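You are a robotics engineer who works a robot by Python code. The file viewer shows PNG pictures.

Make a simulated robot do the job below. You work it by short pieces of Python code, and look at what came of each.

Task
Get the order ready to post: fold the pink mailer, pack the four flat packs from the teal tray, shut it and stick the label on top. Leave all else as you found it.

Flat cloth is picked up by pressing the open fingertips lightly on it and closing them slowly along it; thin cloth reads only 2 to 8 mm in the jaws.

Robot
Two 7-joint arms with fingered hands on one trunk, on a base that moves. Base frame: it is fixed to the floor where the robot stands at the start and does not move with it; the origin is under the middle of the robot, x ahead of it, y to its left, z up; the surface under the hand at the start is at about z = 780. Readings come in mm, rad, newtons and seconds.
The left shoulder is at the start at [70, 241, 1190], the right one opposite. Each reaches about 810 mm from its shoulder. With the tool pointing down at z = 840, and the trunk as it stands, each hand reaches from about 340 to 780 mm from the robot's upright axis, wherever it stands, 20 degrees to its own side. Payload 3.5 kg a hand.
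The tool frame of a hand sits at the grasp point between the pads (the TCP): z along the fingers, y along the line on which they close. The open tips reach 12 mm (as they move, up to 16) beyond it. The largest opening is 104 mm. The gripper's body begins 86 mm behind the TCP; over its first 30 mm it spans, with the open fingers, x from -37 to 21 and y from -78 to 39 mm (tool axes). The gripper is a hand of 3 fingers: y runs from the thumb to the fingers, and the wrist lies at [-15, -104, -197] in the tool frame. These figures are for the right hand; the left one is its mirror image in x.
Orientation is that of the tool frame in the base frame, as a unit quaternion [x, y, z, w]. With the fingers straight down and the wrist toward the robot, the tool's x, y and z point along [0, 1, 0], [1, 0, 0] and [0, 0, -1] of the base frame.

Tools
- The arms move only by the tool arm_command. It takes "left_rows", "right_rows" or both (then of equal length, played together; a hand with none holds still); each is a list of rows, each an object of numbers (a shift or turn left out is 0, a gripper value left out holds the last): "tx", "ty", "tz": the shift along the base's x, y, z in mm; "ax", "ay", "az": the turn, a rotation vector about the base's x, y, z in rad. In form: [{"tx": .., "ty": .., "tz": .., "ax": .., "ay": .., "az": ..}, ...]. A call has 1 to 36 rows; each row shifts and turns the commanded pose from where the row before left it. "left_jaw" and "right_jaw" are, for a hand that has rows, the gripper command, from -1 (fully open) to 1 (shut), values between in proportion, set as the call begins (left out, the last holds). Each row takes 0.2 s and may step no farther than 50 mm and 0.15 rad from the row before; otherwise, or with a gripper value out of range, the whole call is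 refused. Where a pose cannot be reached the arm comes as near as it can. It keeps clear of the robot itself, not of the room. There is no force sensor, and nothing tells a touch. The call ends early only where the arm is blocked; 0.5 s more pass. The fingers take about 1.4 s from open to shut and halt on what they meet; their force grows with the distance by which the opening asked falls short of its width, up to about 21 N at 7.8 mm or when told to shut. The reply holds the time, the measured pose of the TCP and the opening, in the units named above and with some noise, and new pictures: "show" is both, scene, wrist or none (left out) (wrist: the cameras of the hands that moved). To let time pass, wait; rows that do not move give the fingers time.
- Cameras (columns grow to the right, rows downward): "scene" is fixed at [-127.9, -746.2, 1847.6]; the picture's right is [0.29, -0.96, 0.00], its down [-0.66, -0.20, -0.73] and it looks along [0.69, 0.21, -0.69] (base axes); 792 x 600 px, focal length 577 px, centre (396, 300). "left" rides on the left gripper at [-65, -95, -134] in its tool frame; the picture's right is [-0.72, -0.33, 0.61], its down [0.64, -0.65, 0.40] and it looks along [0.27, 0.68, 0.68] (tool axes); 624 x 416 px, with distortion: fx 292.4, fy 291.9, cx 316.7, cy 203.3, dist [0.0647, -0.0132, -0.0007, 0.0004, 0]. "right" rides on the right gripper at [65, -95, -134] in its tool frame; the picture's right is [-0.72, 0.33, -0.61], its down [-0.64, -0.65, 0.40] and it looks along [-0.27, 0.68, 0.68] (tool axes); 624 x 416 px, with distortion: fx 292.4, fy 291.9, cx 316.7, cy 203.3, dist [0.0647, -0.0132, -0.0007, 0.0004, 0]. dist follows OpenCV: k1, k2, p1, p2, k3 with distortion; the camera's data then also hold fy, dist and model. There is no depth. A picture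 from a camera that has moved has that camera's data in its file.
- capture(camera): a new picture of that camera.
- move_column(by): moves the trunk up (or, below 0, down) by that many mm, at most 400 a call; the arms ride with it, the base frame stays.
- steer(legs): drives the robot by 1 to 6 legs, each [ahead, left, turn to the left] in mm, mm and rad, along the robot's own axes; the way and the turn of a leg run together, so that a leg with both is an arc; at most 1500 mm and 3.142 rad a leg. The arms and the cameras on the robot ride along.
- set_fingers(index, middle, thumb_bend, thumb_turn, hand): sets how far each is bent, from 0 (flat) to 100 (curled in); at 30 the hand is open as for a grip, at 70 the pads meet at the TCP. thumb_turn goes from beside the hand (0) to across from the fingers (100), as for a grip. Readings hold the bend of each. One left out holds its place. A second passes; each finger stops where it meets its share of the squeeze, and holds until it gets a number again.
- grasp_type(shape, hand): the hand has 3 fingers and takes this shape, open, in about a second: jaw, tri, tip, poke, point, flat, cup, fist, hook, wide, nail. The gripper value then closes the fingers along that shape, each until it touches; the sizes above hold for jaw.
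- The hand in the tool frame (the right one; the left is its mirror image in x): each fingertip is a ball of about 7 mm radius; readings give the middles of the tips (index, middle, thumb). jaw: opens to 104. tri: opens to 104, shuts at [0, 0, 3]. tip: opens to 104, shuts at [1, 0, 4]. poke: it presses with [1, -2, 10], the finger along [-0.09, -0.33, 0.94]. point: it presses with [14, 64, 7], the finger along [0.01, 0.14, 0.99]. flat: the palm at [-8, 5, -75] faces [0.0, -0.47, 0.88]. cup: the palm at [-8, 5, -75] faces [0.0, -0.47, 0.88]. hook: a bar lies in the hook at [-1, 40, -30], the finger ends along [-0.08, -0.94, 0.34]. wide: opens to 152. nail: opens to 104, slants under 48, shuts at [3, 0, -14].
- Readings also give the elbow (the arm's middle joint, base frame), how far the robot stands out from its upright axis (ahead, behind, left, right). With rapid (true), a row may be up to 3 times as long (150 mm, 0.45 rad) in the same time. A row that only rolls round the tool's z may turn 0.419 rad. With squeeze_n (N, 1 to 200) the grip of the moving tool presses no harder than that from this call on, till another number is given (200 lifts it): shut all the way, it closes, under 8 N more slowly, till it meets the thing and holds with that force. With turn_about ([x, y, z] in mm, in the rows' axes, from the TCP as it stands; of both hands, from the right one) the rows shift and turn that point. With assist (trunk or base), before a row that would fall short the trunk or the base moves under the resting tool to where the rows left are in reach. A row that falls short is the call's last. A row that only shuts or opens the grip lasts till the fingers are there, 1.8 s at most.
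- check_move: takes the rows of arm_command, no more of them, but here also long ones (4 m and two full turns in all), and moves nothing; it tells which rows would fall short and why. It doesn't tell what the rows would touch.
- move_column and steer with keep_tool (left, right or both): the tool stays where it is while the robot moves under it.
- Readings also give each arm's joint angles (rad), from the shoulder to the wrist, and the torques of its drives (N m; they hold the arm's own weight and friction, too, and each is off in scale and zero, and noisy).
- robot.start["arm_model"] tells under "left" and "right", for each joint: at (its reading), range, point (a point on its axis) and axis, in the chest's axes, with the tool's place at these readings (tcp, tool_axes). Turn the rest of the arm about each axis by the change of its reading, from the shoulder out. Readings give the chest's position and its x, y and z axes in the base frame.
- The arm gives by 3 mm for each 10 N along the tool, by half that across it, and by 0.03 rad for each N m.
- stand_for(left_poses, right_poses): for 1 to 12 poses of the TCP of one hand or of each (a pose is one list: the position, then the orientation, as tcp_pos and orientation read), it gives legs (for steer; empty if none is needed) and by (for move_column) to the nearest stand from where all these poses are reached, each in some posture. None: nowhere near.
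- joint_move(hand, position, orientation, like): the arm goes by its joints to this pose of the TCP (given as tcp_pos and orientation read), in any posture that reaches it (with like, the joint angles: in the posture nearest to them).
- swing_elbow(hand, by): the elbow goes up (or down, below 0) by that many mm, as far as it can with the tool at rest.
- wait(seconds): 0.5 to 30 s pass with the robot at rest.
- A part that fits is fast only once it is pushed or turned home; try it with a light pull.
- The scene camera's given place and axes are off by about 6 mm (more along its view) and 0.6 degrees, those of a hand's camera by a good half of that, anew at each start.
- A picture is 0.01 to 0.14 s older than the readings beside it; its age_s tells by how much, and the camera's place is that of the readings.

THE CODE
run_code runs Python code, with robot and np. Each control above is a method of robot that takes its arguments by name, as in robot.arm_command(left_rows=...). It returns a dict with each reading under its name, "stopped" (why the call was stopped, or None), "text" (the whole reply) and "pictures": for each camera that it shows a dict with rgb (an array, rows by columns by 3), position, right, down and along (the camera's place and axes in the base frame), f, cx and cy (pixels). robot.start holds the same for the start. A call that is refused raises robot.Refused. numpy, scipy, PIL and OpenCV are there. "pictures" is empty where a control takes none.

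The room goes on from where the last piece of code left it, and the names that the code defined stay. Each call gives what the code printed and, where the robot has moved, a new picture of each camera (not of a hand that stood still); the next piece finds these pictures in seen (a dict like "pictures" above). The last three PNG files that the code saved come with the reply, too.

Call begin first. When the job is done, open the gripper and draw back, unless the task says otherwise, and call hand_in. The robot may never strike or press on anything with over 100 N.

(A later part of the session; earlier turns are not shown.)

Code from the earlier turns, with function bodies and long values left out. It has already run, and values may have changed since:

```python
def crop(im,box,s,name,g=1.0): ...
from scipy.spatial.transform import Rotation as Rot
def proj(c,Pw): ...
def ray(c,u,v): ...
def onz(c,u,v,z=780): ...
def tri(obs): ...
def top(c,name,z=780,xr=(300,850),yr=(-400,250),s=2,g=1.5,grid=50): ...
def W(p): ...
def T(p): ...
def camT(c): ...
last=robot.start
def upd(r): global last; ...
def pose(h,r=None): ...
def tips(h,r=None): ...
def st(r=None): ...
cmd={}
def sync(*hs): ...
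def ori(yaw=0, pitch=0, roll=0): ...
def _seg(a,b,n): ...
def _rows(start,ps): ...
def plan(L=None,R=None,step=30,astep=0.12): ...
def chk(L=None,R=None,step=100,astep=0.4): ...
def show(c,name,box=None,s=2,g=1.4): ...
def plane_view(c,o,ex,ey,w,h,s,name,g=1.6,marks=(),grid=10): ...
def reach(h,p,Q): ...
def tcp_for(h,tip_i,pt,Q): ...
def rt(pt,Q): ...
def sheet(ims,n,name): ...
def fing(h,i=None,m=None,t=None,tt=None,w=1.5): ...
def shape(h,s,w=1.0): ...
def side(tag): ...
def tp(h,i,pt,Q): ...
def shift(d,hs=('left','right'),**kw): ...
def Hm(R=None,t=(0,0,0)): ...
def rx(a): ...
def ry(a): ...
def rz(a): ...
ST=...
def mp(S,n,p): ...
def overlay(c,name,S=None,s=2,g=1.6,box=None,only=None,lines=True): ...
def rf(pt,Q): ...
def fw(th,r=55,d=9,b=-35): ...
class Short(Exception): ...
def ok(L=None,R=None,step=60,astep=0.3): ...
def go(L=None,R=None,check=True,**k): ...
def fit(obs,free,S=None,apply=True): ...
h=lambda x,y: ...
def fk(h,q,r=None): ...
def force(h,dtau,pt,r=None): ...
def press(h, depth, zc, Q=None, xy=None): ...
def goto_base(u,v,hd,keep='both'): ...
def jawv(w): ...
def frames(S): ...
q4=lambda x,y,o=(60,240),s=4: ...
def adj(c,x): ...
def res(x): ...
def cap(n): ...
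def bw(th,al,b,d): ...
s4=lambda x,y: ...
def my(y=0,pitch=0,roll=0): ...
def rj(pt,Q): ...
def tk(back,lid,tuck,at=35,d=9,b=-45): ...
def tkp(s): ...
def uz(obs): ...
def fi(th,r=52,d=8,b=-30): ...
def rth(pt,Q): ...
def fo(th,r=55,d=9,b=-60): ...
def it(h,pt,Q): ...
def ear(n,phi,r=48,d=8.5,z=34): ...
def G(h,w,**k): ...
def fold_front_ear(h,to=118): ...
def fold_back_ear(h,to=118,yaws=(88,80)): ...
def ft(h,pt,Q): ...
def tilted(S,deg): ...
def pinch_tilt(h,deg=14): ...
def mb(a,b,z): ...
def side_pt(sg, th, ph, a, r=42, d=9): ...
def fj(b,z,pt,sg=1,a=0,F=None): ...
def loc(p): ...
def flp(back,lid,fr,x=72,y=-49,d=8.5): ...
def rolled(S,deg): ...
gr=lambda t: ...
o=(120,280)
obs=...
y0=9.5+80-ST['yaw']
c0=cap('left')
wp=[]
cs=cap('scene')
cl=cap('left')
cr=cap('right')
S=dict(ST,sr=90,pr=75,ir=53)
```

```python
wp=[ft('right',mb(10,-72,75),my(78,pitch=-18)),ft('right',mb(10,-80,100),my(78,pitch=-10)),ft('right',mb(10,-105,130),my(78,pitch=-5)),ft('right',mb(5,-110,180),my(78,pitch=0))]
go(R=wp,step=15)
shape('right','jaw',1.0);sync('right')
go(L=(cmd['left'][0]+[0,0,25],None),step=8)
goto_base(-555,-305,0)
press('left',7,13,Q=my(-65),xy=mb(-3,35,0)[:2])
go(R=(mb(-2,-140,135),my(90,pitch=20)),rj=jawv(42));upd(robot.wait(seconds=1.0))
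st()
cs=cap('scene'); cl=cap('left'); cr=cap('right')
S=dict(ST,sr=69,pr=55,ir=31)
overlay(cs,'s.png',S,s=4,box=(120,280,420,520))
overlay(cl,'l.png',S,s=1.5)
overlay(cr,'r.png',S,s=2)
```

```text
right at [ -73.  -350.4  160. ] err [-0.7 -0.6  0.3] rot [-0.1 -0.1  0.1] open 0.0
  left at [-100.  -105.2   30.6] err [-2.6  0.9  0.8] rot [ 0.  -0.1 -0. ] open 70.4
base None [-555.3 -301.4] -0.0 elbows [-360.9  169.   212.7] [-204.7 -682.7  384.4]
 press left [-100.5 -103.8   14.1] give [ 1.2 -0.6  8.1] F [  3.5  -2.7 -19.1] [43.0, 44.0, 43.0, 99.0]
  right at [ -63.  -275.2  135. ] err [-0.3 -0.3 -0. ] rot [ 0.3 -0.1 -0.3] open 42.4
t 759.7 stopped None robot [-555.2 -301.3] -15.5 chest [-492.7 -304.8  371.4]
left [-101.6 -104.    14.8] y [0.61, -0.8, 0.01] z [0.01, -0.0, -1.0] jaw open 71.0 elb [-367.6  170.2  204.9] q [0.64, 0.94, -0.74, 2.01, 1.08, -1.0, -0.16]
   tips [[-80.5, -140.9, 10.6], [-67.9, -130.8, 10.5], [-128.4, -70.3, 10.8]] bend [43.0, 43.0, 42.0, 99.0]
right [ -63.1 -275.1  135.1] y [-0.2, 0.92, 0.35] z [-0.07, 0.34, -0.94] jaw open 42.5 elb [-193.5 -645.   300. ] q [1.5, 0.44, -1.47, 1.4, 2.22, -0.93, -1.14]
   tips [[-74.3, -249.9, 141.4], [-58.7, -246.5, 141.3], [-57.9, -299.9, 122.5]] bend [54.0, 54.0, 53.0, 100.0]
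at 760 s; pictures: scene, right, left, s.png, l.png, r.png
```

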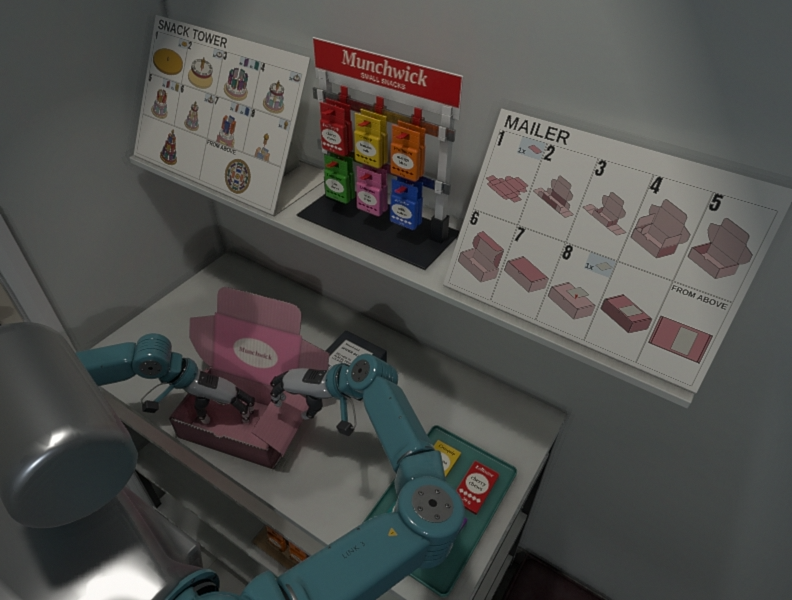

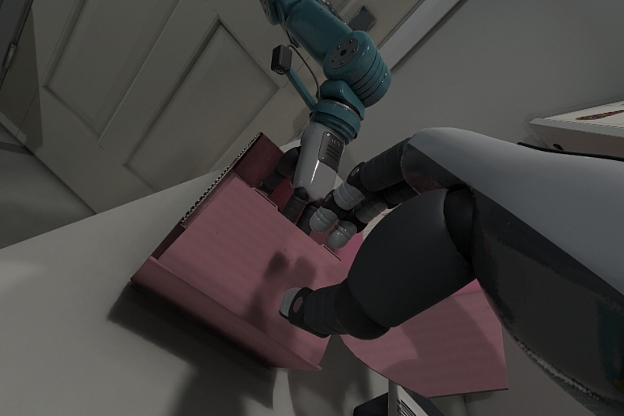

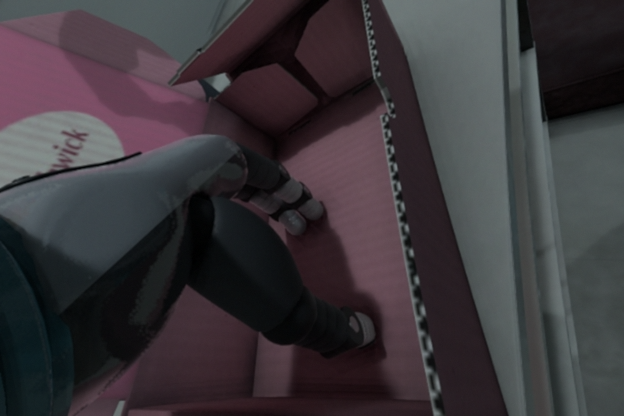

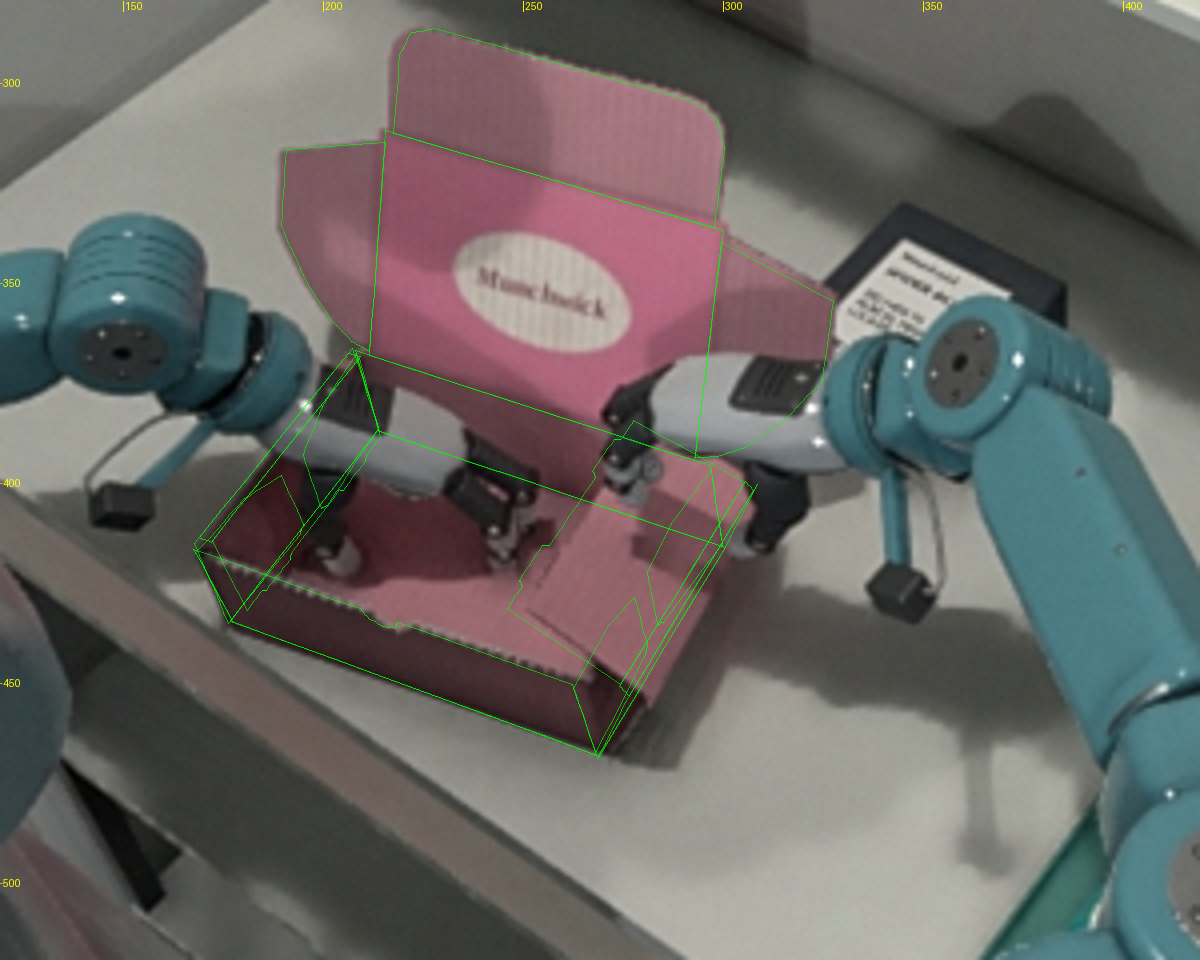

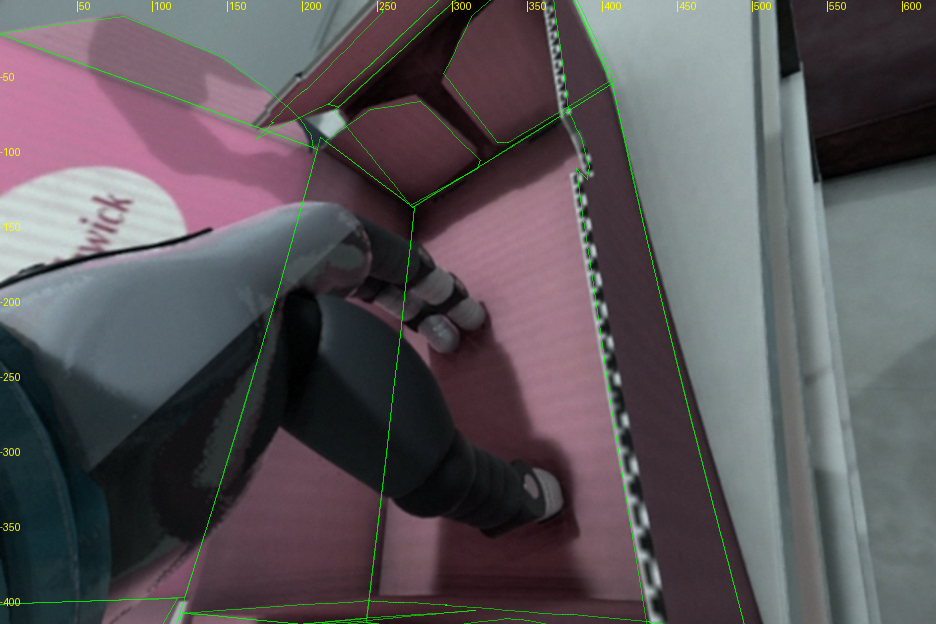

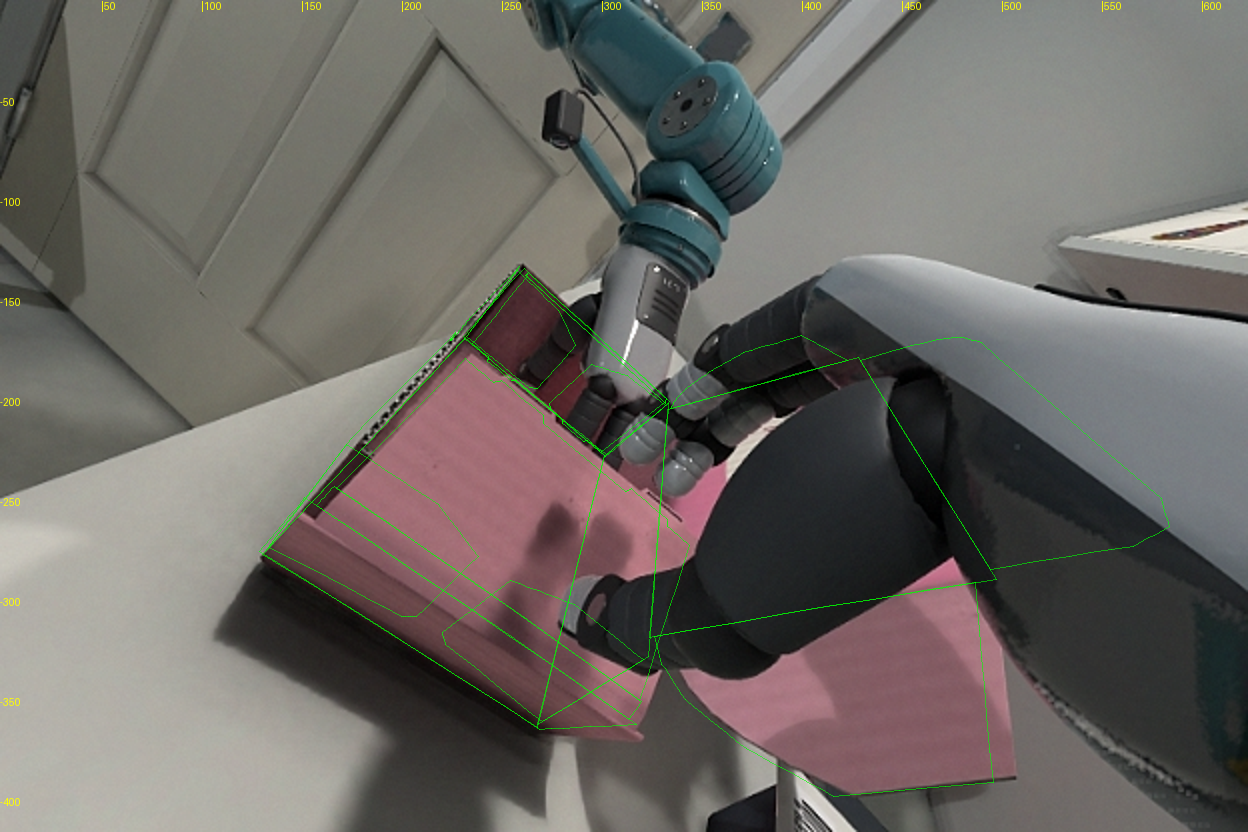

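```python
tl=np.array(last['right_fingertips']);FJ=(tl[0]+tl[1])/2; TJ=tl[2]
seq=[(116,116,20),(99,102,20),(83,93,20),(72,85,20),(69,72,14)]
for s in seq:
    w=fj(*s,sg=-1,a=2);print(s,'thumb',loc(w[0]+w[1].apply(TJ)),reach('right',*w))
go(R=[fj(*s,sg=-1,a=2) for s in seq],step=8)
print([loc(t) for t in tips('right')])
c0=cap('left');c1=cap('right')
overlay(c1,'r0.png',ST,s=1.5,lines=False)
go(R=[fj(*s,sg=-1,a=2) for s in [(67,57,7),(67,44,2),(67,36,0)]],step=6)
print([loc(t) for t in tips('right')],last['right_bend'])
go(R=(mb(0,-100,38),my(90)),rj=jawv(33),step=2);upd(robot.wait(seconds=0.8))
print([loc(t) for t in tips('right')],last['right_bend'],last['right_opening'])
cl=cap('left'); cr=cap('right')
overlay(cl,'l.png',ST,s=4,g=2,lines=False,box=(130,0,410,200))
overlay(cr,'r.png',ST,s=1.5,lines=False)
```

```text
(116, 116, 20) thumb [  -0.4 -168.5   97.4] (487, array([ -10.6, -435.6,  259.4]))
(99, 102, 20) thumb [  -0.4 -151.5   83.4] (491, array([ -14.2, -419. ,  245.4]))
(83, 93, 20) thumb [  -0.4 -135.5   74.4] (495, array([ -17.6, -403.4,  236.4]))
(72, 85, 20) thumb [  -0.4 -124.5   66.4] (498, array([ -20. , -392.6,  228.4]))
(69, 72, 14) thumb [  -0.4 -123.2   59. ] (498, array([ -24. , -374. ,  234.7]))
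  right at [ -70.  -231.9   70.1] err [0.3 0.1 1.4] rot [ 0.4 -0.1  0.2] open 41.8
[array([ -5.8, -69. ,  73.6]), array([ 10.2, -68.9,  73.5]), array([   0.1, -124.5,   59.6])]
  right at [ -69.9 -230.7   42.2] err [ 0.8 -0.6  2.7] rot [ 0.  -0.1  0.2] open 41.3
[array([ -5.4, -67.8,  38.8]), array([ 11.1, -67.4,  37.3]), array([   0.4, -125. ,   39. ])] [54.0, 53.0, 55.0, 100.0]
  right at [ -68.8 -237.1   39.3] err [ 0.5 -1.7  1.3] rot [-0.1 -0.1  0.1] open 30.8
[array([ -6.1, -77.9,  37.3]), array([ 10.6, -77.2,  35.7]), array([   0.4, -122.6,   37.6])] [58.0, 58.0, 57.0, 100.0] 32.5
at 767 s; pictures: scene, right, r0.png, l.png, r.png
```

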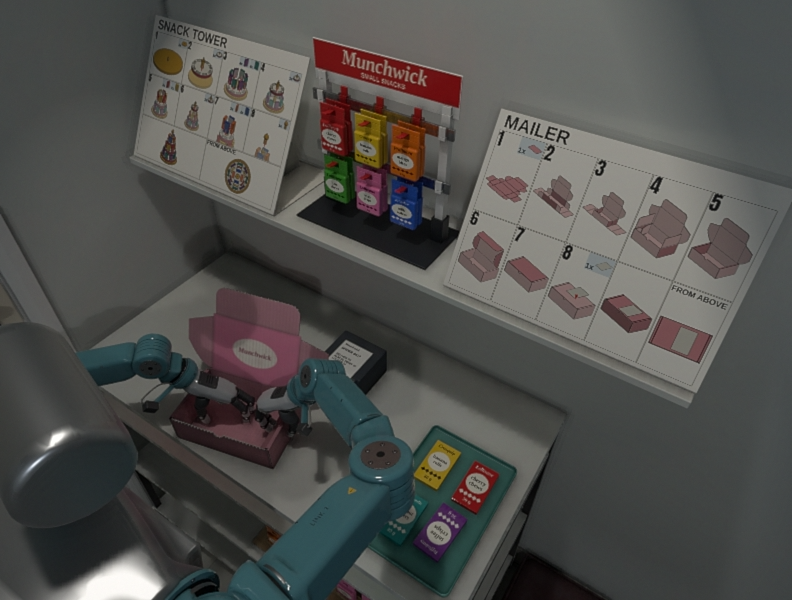

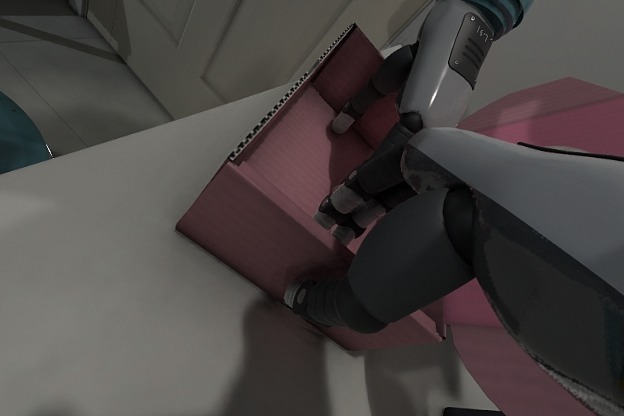

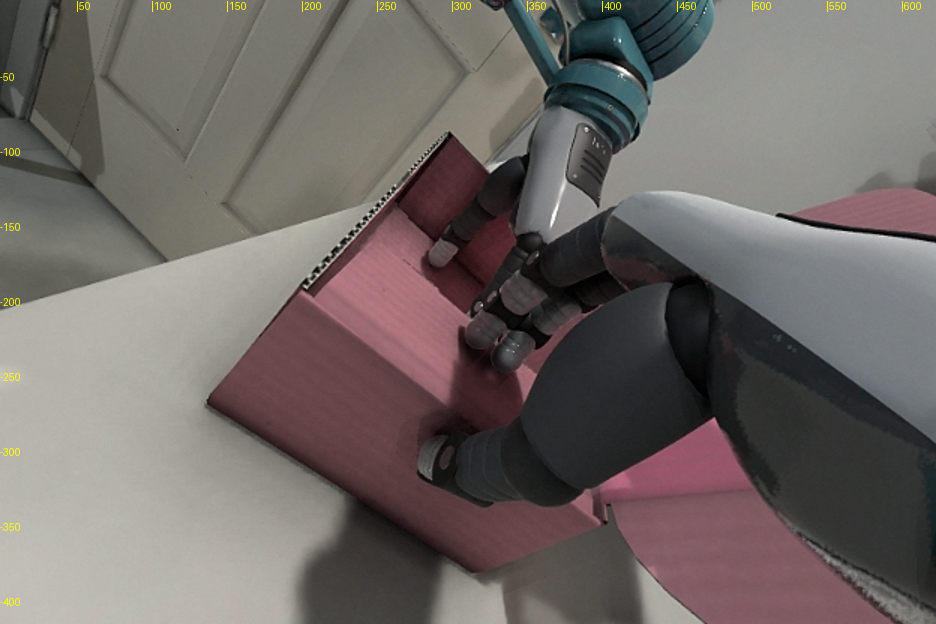

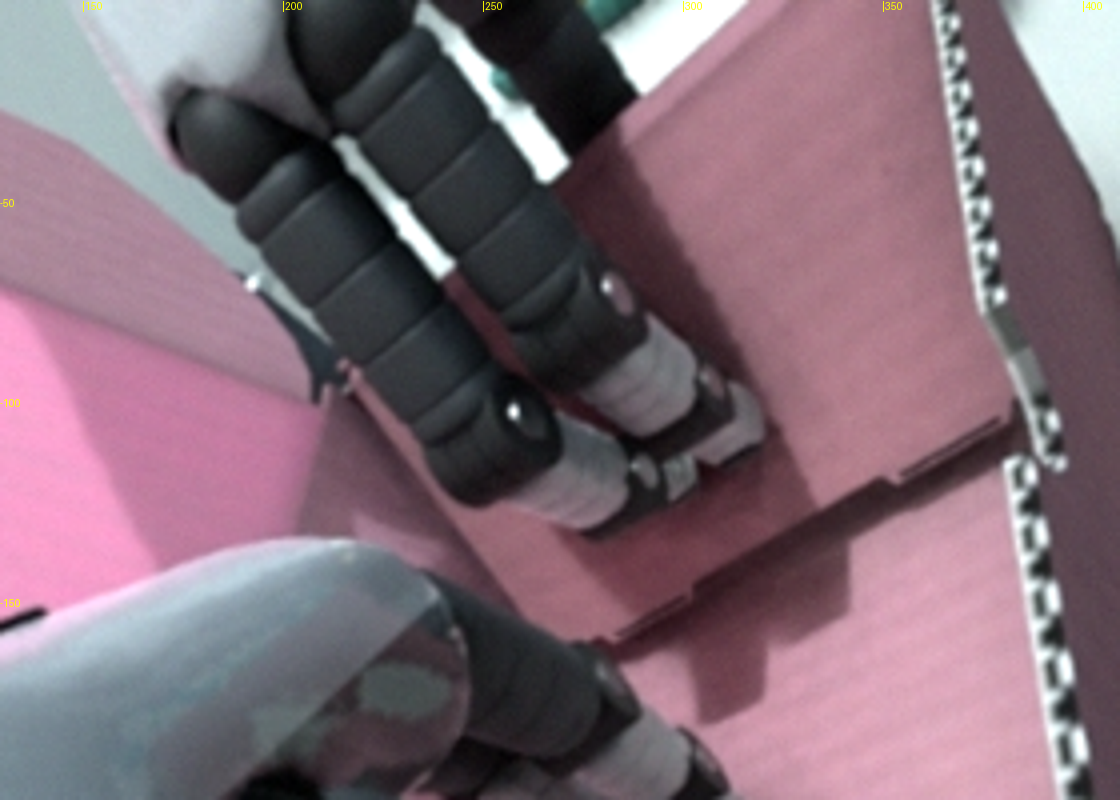

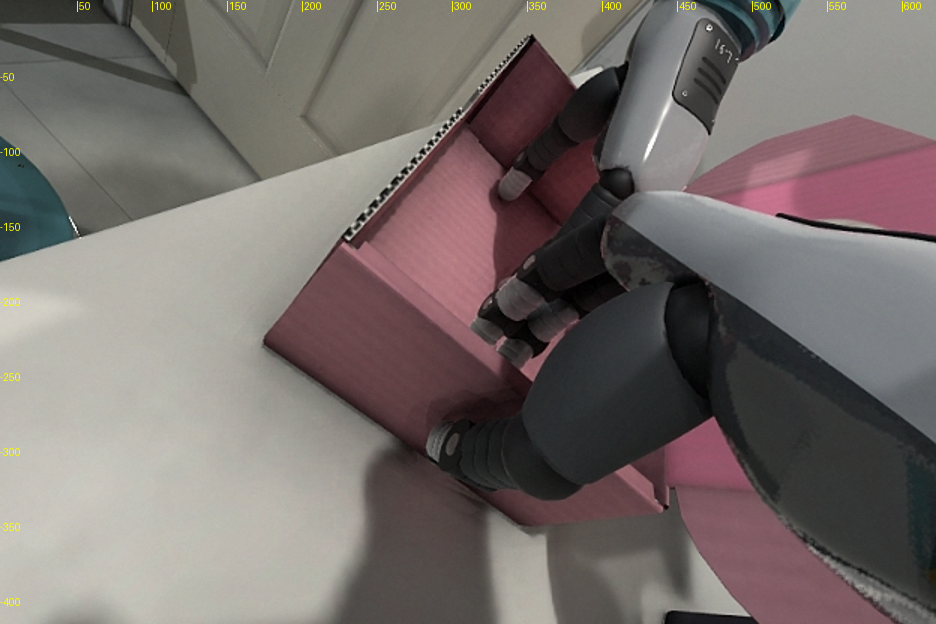

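```python
def rep(hh): print([loc(t) for t in tips(hh)],last[hh+'_bend'],last[hh+'_opening'])
go(R=(mb(0,-100,17),my(90)),step=5);rep('right')
go(R=(mb(0,-105,17),my(90)),rj=1,step=2)
for k in range(3):
    upd(robot.wait(seconds=1.0));rep('right')
go(R=(mb(0,-109,17),my(90)),step=1.5)
for k in range(4):
    upd(robot.wait(seconds=1.2));rep('right')
cl=cap('left'); cr=cap('right')
overlay(cl,'l.png',ST,s=4,g=2,lines=False,box=(130,0,410,200))
```

```text
right at [ -68.5 -236.1   18.3] err [ 0.8 -0.7  1.3] rot [ 0.  -0.1  0.2] open 29.4
[array([ -5.1, -78.7,  15. ]), array([ 11.6, -77.9,  13.4]), array([   0.7, -124.8,   14.8])] [58.0, 58.0, 60.0, 100.0] 29.4
  right at [ -67.  -242.    16.3] err [ 1.2 -1.7 -0.7] rot [ 0.  -0.1  0.1] open 21.7
[array([ -4.5, -96.3,  13.1]), array([ 11.9, -94.9,  12.5]), array([   1. , -121.8,   14.9])] [68.0, 66.0, 64.0, 100.0] 16.8
[array([ -3.6, -97.6,  13.8]), array([ 12. , -95.4,  12.4]), array([   1.1, -122.3,   14.8])] [68.0, 67.0, 64.0, 100.0] 16.5
[array([ -4.7, -97.8,  14.4]), array([ 10.9, -95.7,  12.9]), array([  -0.4, -120.7,   14.6])] [69.0, 67.0, 64.0, 100.0] 16.6
  right at [ -67.5 -246.4   16.3] err [-0.1 -2.2 -0.7] rot [-0.1 -0.   0.2] open 12.0
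[array([  -6.6, -102. ,   14.7]), array([   9.8, -101.6,   14.4]), array([  -0.4, -121.2,   15.8])] [70.0, 70.0, 66.0, 100.0] 12.0
[array([  -6.6, -102. ,   14.7]), array([   9.8, -101.6,   14.4]), array([  -0.4, -121.2,   15.8])] [70.0, 70.0, 66.0, 100.0] 12.0
[array([  -6.6, -102. ,   15. ]), array([  10.2, -101.3,   15.4]), array([   0.1, -120.7,   14.2])] [70.0, 70.0, 66.0, 100.0] 10.8
[array([  -6.7, -102. ,   15. ]), array([  10.1, -101.3,   15.4]), array([   0. , -120.7,   14.2])] [70.0, 70.0, 66.0, 100.0] 10.7
at 778 s; pictures: scene, right, l.png
```

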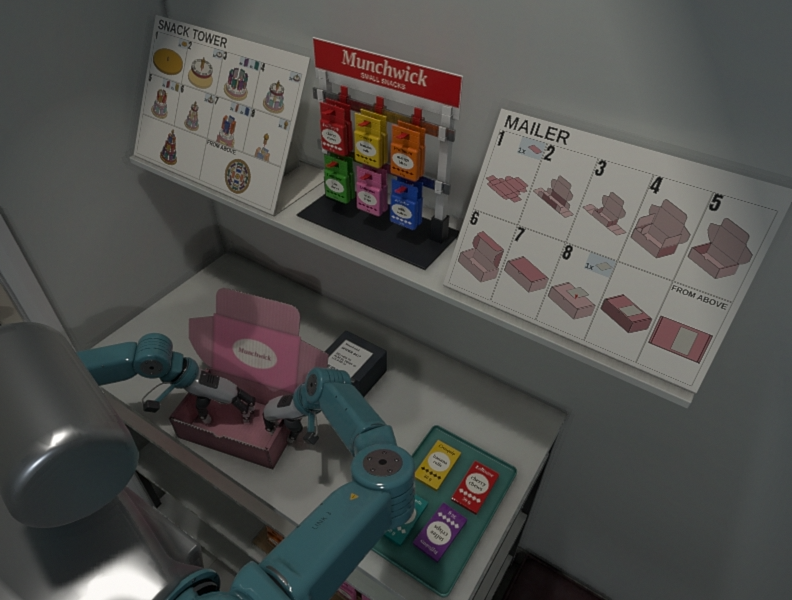

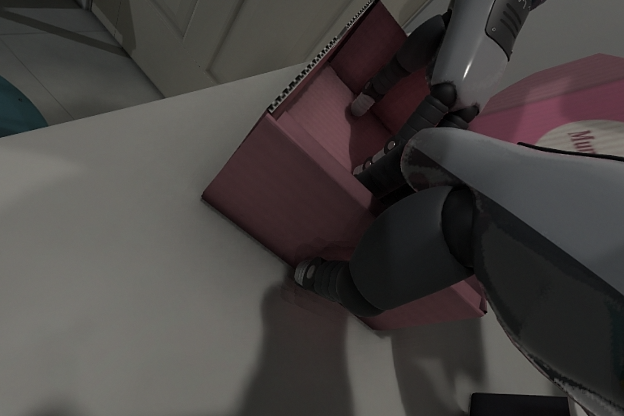

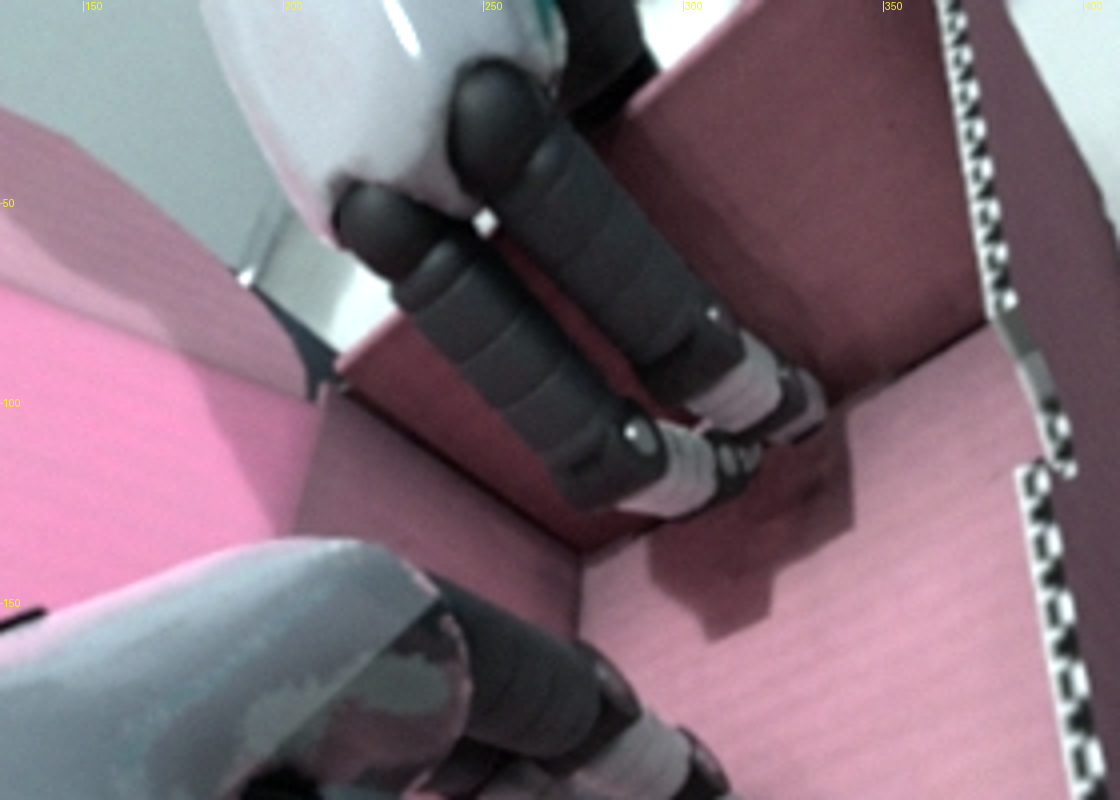

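```python
upd(robot.wait(seconds=2))
go(R=(mb(0,-109,17),my(90)),rj=jawv(45));upd(robot.wait(seconds=1.2))
go(R=(mb(0,-109,125),my(90)),step=15)
cl=cap('left'); cr=cap('right');cs=cap('scene')
ST.update(sr=90,pr=90,ir=90)
overlay(cl,'l.png',ST,s=4,g=2,lines=False,box=(130,0,410,200))
overlay(cr,'r.png',ST,s=2)
overlay(cs,'s.png',ST,s=4,box=(120,280,420,520))
```

```text
right at [ -67.9 -244.9   16.2] err [-0.5 -0.7 -0.8] rot [0.1 0.  0.2] open 46.4
  right at [ -67.3 -245.9  124.5] err [ 0.1 -1.7 -0.5] rot [0.1 0.1 0.2] open 46.6
at 785 s; pictures: scene, right, l.png, r.png, s.png
```

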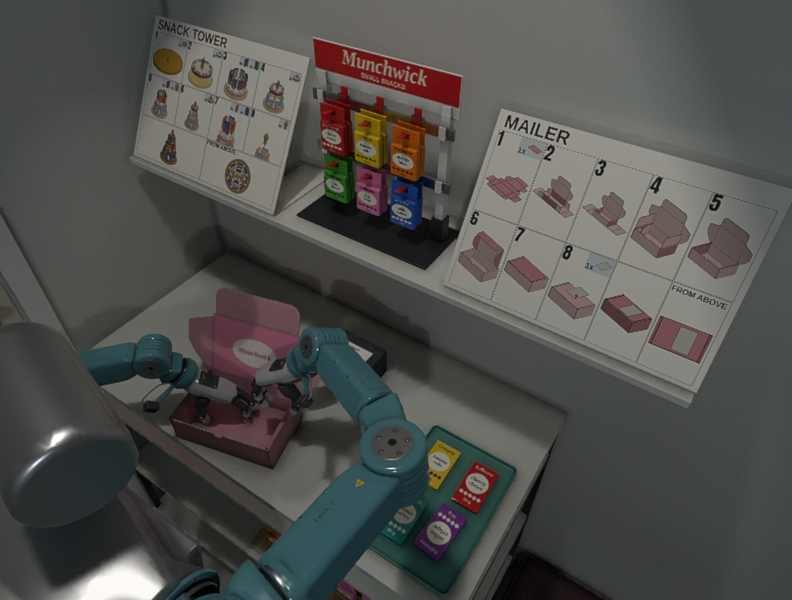

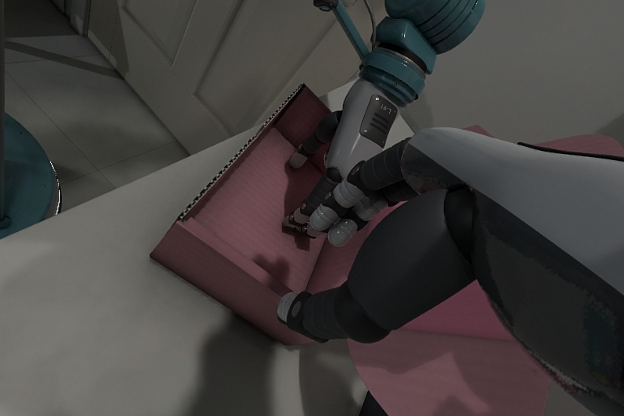

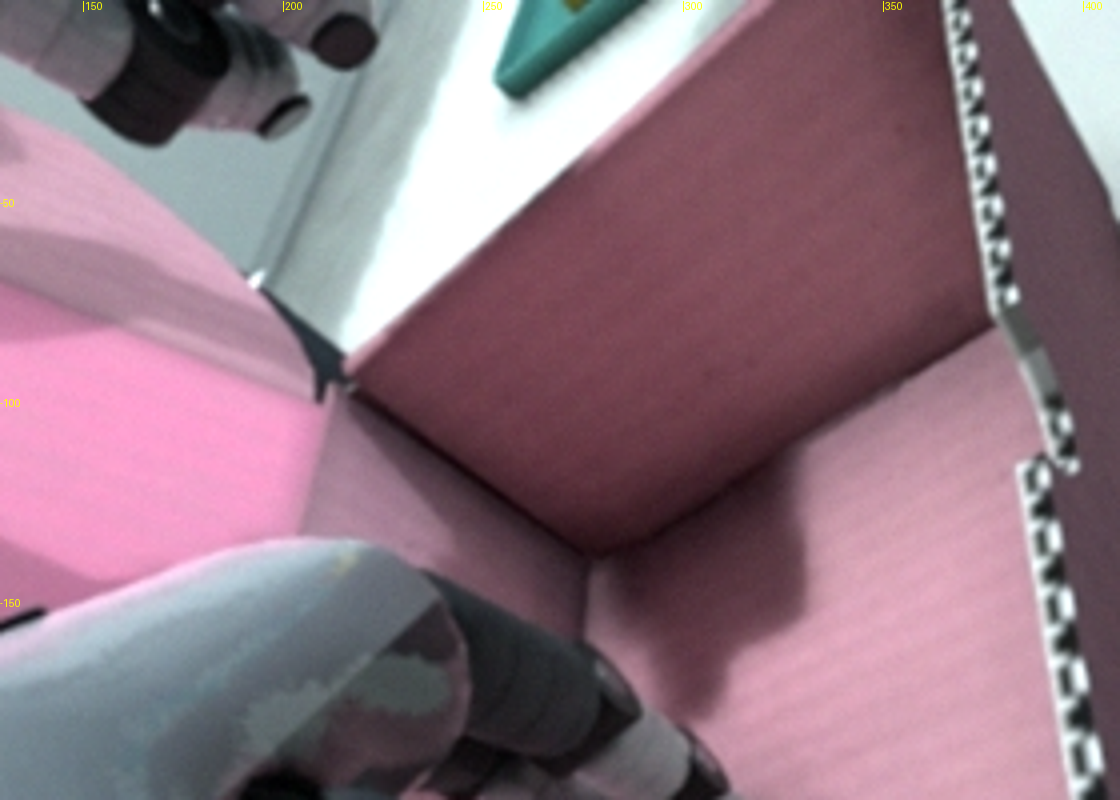

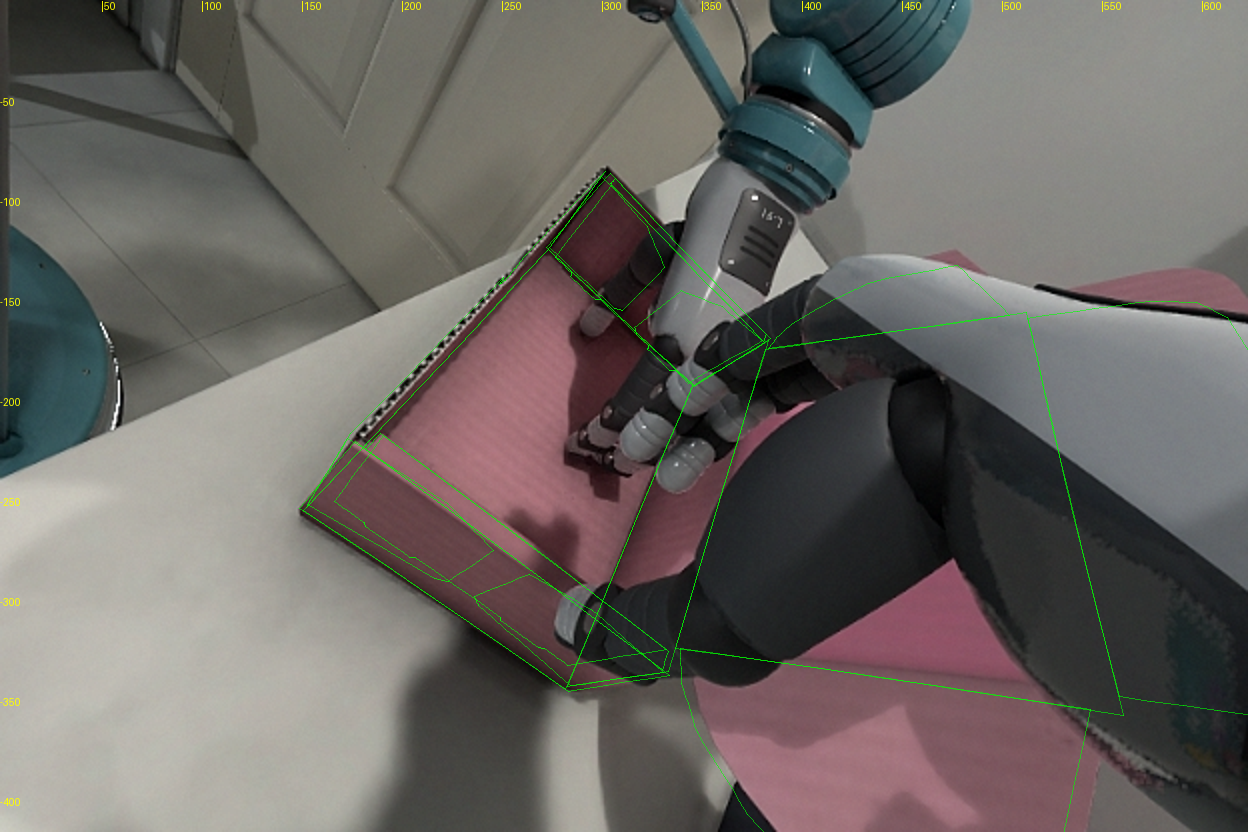

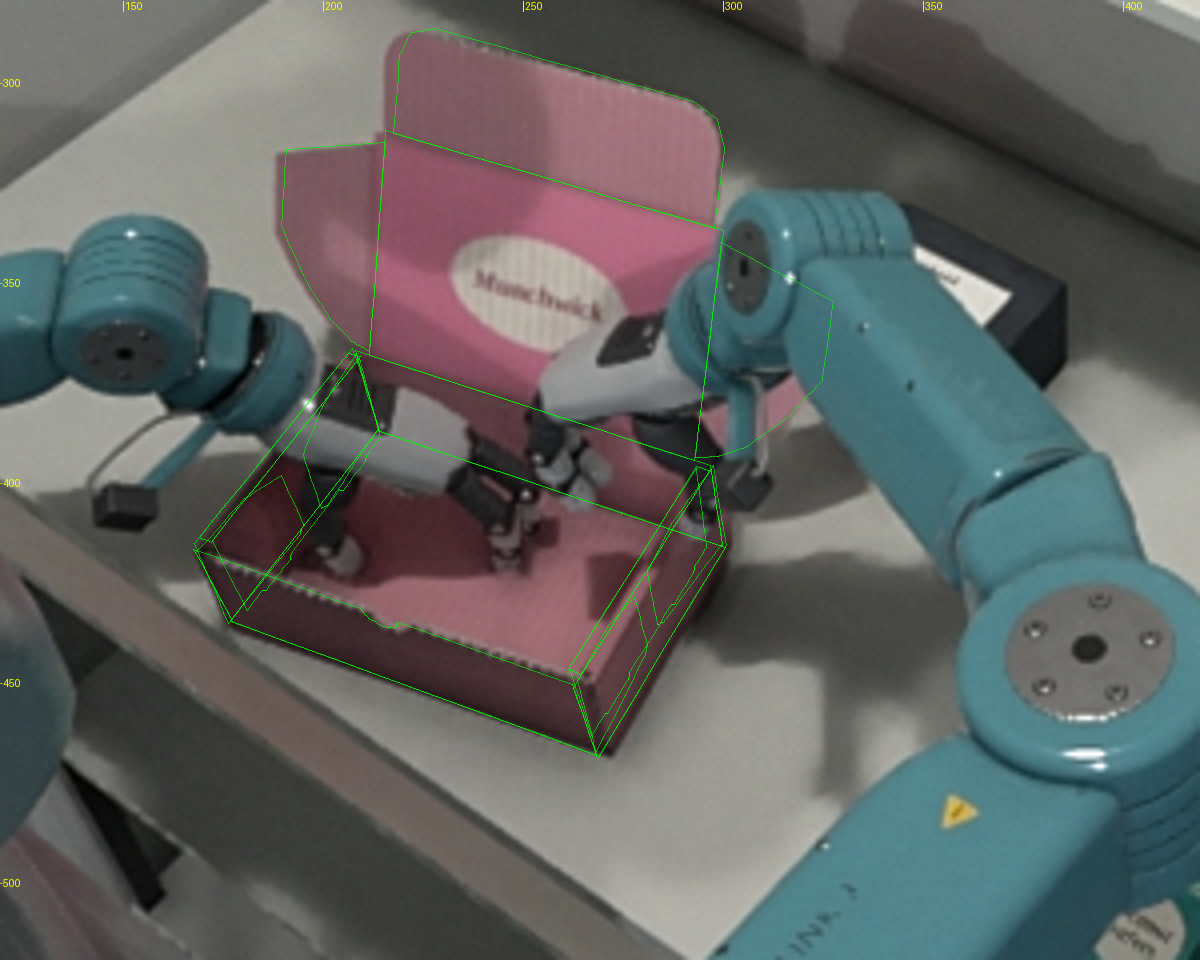

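```python
def Qside(sg,lean=-15,roll=80,psi=0):
    return my(0,pitch=lean,roll=-sg*roll)*Rot.from_euler('x',psi,degrees=True)
def flap_pt(sg,lid,f,x=70,r=45,d=8.5,back=None):
    n='fl' if sg>0 else 'fr'
    return mp(dict(ST,lid=lid,back=back or ST['back'],**{n:f}),n,(x,sg*r,-d))
Qs=Qside(-1)
print(Qs.as_matrix().round(2))
L0=ST['lid']
path=[flap_pt(-1,L0,-14,r=95,d=25),flap_pt(-1,L0,-14,r=43,d=22),flap_pt(-1,L0,-14,r=43)]+[flap_pt(-1,L0+dl,f) for f,dl in [(0,13),(15,26),(35,23),(55,16),(75,7),(90,0),(104,-6)]]
for p in path: print(loc(p),p,reach('right',*rj(p,Qs)))
mid=(mb(-40,-230,190),my(45,pitch=0,roll=35))
print(ok(R=[(mb(-10,-150,180),my(85)),mid]+[rj(p,Qs) for p in path]))
```

```text
[[ 0.2  0.9 -0.2]
 [ 0.2  0.2  0.9]
 [ 0.9 -0.3 -0.2]]
[ 143.8 -188.1  114.8] [  90.  -290.9  114.8] (494, array([ -15.6, -518.2,  178.8]))
[ 129.9 -138.4  121.6] [  65.8 -245.3  121.6] (474, array([ -39.8, -472.6,  185.5]))
[ 118.1 -141.7  127.3] [  55.  -251.   127.3] (461, array([ -50.7, -478.3,  191.2]))
[  94.7 -147.   138.8] [  33.2 -261.2  138.8] (435, array([ -72.4, -488.5,  202.8]))
[  67.2 -147.7  142.5] [   6.5 -267.7  142.5] (409, array([ -99.1, -495. ,  206.4]))
[  55.5 -143.7  143.4] [  -5.8 -266.3  143.4] (397, array([-111.4, -493.7,  207.3]))
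[  51.3 -134.8  146.9] [ -11.8 -258.5  146.9] (392, array([-117.4, -485.8,  210.9]))
[  54.4 -121.9  152.1] [ -11.5 -245.2  152.1] (392, array([-117.1, -472.5,  216. ]))
[  60.8 -110.5  155.1] [  -7.6 -232.7  155.1] (397, array([-113.2, -460. ,  219. ]))
[ 68.9 -99.4 156.1] [  -2.1 -220.1  156.1] (404, array([-107.7, -447.4,  220. ]))
[]
at 785 s; pictures: scene
```

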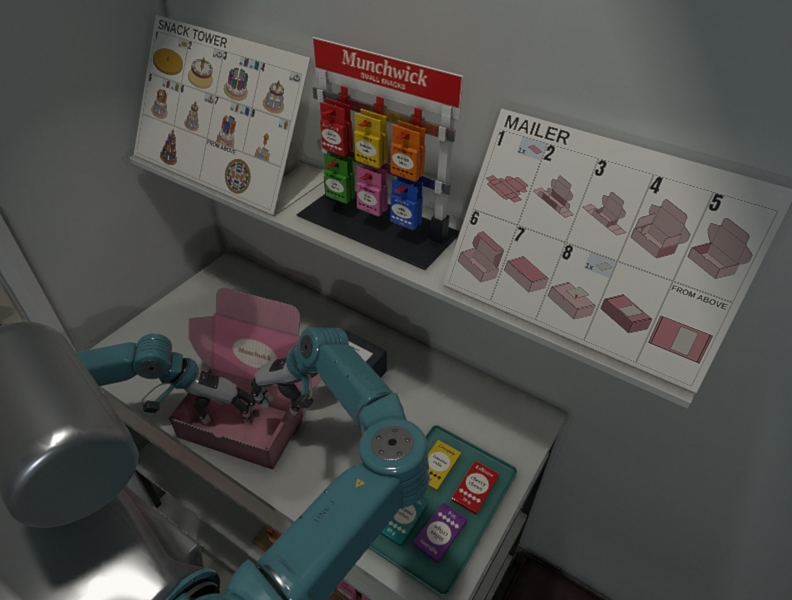

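```python
go(R=[(mb(-10,-150,180),my(85)),mid],rj=-1,step=25)
pa=flap_pt(-1,L0,-14,x=78,r=100,d=22)
go(R=[rj(pa+[-60,-30,40],Qs),rj(pa,Qs)],step=20)
st()
cl=cap('left'); cr=cap('right');cs=cap('scene')
overlay(cr,'r.png',ST,s=2)
overlay(cs,'s.png',ST,s=4,box=(150,280,450,520))
```

```text
right at [ -82.2 -372.6  189.9] err [-1.5 -1.7 -0.1] rot [ 0.2 -0.1 -0.2] open 102.6
  right at [  38.7 -311.3  142. ] err [-0.1 -0.4  1. ] rot [-0.1  0.   0.2] open 102.6
t 791.4 stopped None robot [-555.2 -301.3] -15.5 chest [-493.6 -304.6  370.1]
left [ -99.7 -105.9   15.3] y [0.61, -0.79, 0.01] z [0.02, -0.0, -1.0] jaw open 68.1 elb [-365.9  168.9  201.6] q [0.64, 0.94, -0.74, 2.01, 1.08, -1.0, -0.16]
   tips [[-78.5, -142.7, 11.3], [-65.0, -132.8, 11.4], [-126.9, -70.8, 13.0]] bend [43.0, 43.0, 45.0, 99.0]
right [  38.7 -311.3  142. ] y [0.94, 0.21, -0.26] z [-0.26, 0.95, -0.17] jaw open 102.6 elb [-231.7 -686.3  243.5] q [1.25, 0.57, -1.36, 1.31, 2.42, -0.46, 0.34]
   tips [[93.0, -295.4, 132.4], [90.2, -297.5, 115.1], [-18.0, -321.4, 156.4]] bend [31.0, 30.0, 30.0, 97.0]
at 791 s; pictures: scene, right, r.png, s.png
```

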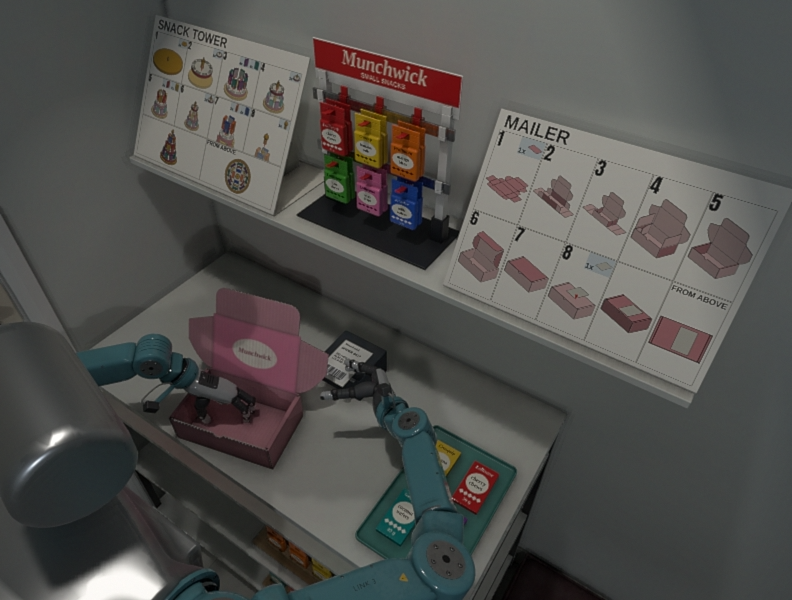

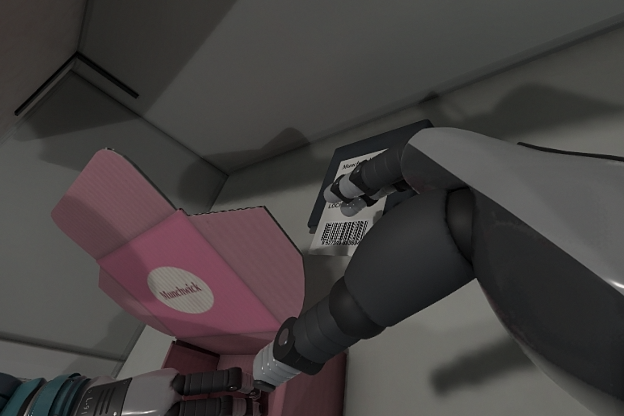

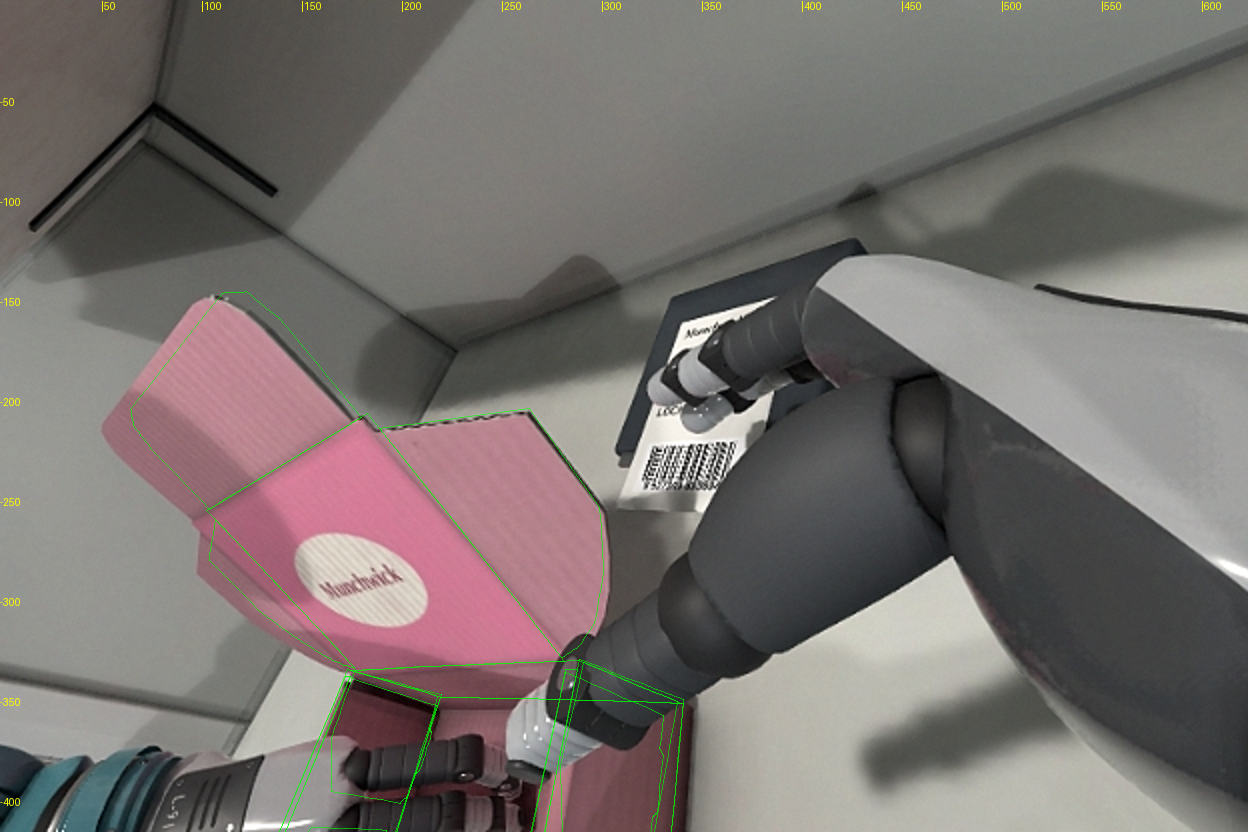

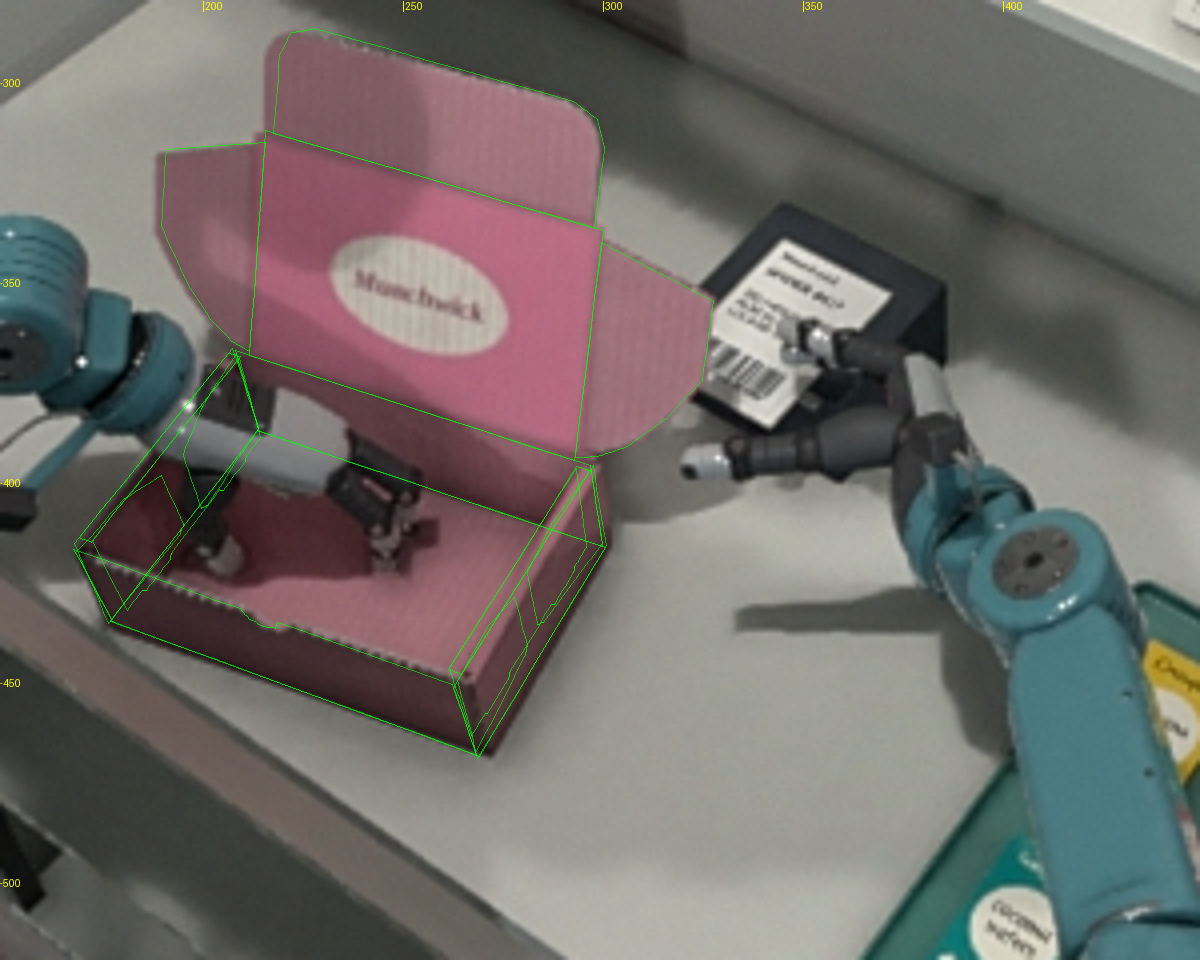

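```python
P=[flap_pt(-1,L0,-14,x=74,r=44,d=22),flap_pt(-1,L0,-14,x=74,r=44)]+[flap_pt(-1,L0+dl,f,x=72) for f,dl in [(0,13),(15,24),(35,22)]]
go(R=[rj(p,Qs) for p in P],step=8)
cr=cap('right');cs=cap('scene')
S=dict(ST,lid=L0+22,fr=35)
overlay(cr,'r.png',S,s=2)
overlay(cs,'s.png',S,s=4,box=(150,280,450,520))
```

```text
right at [ -59.8 -282.6  164.6] err [-1.1 -1.6  0.8] rot [-0.3 -0.  -0.1] open 103.8
at 796 s; pictures: scene, right, r.png, s.png
```

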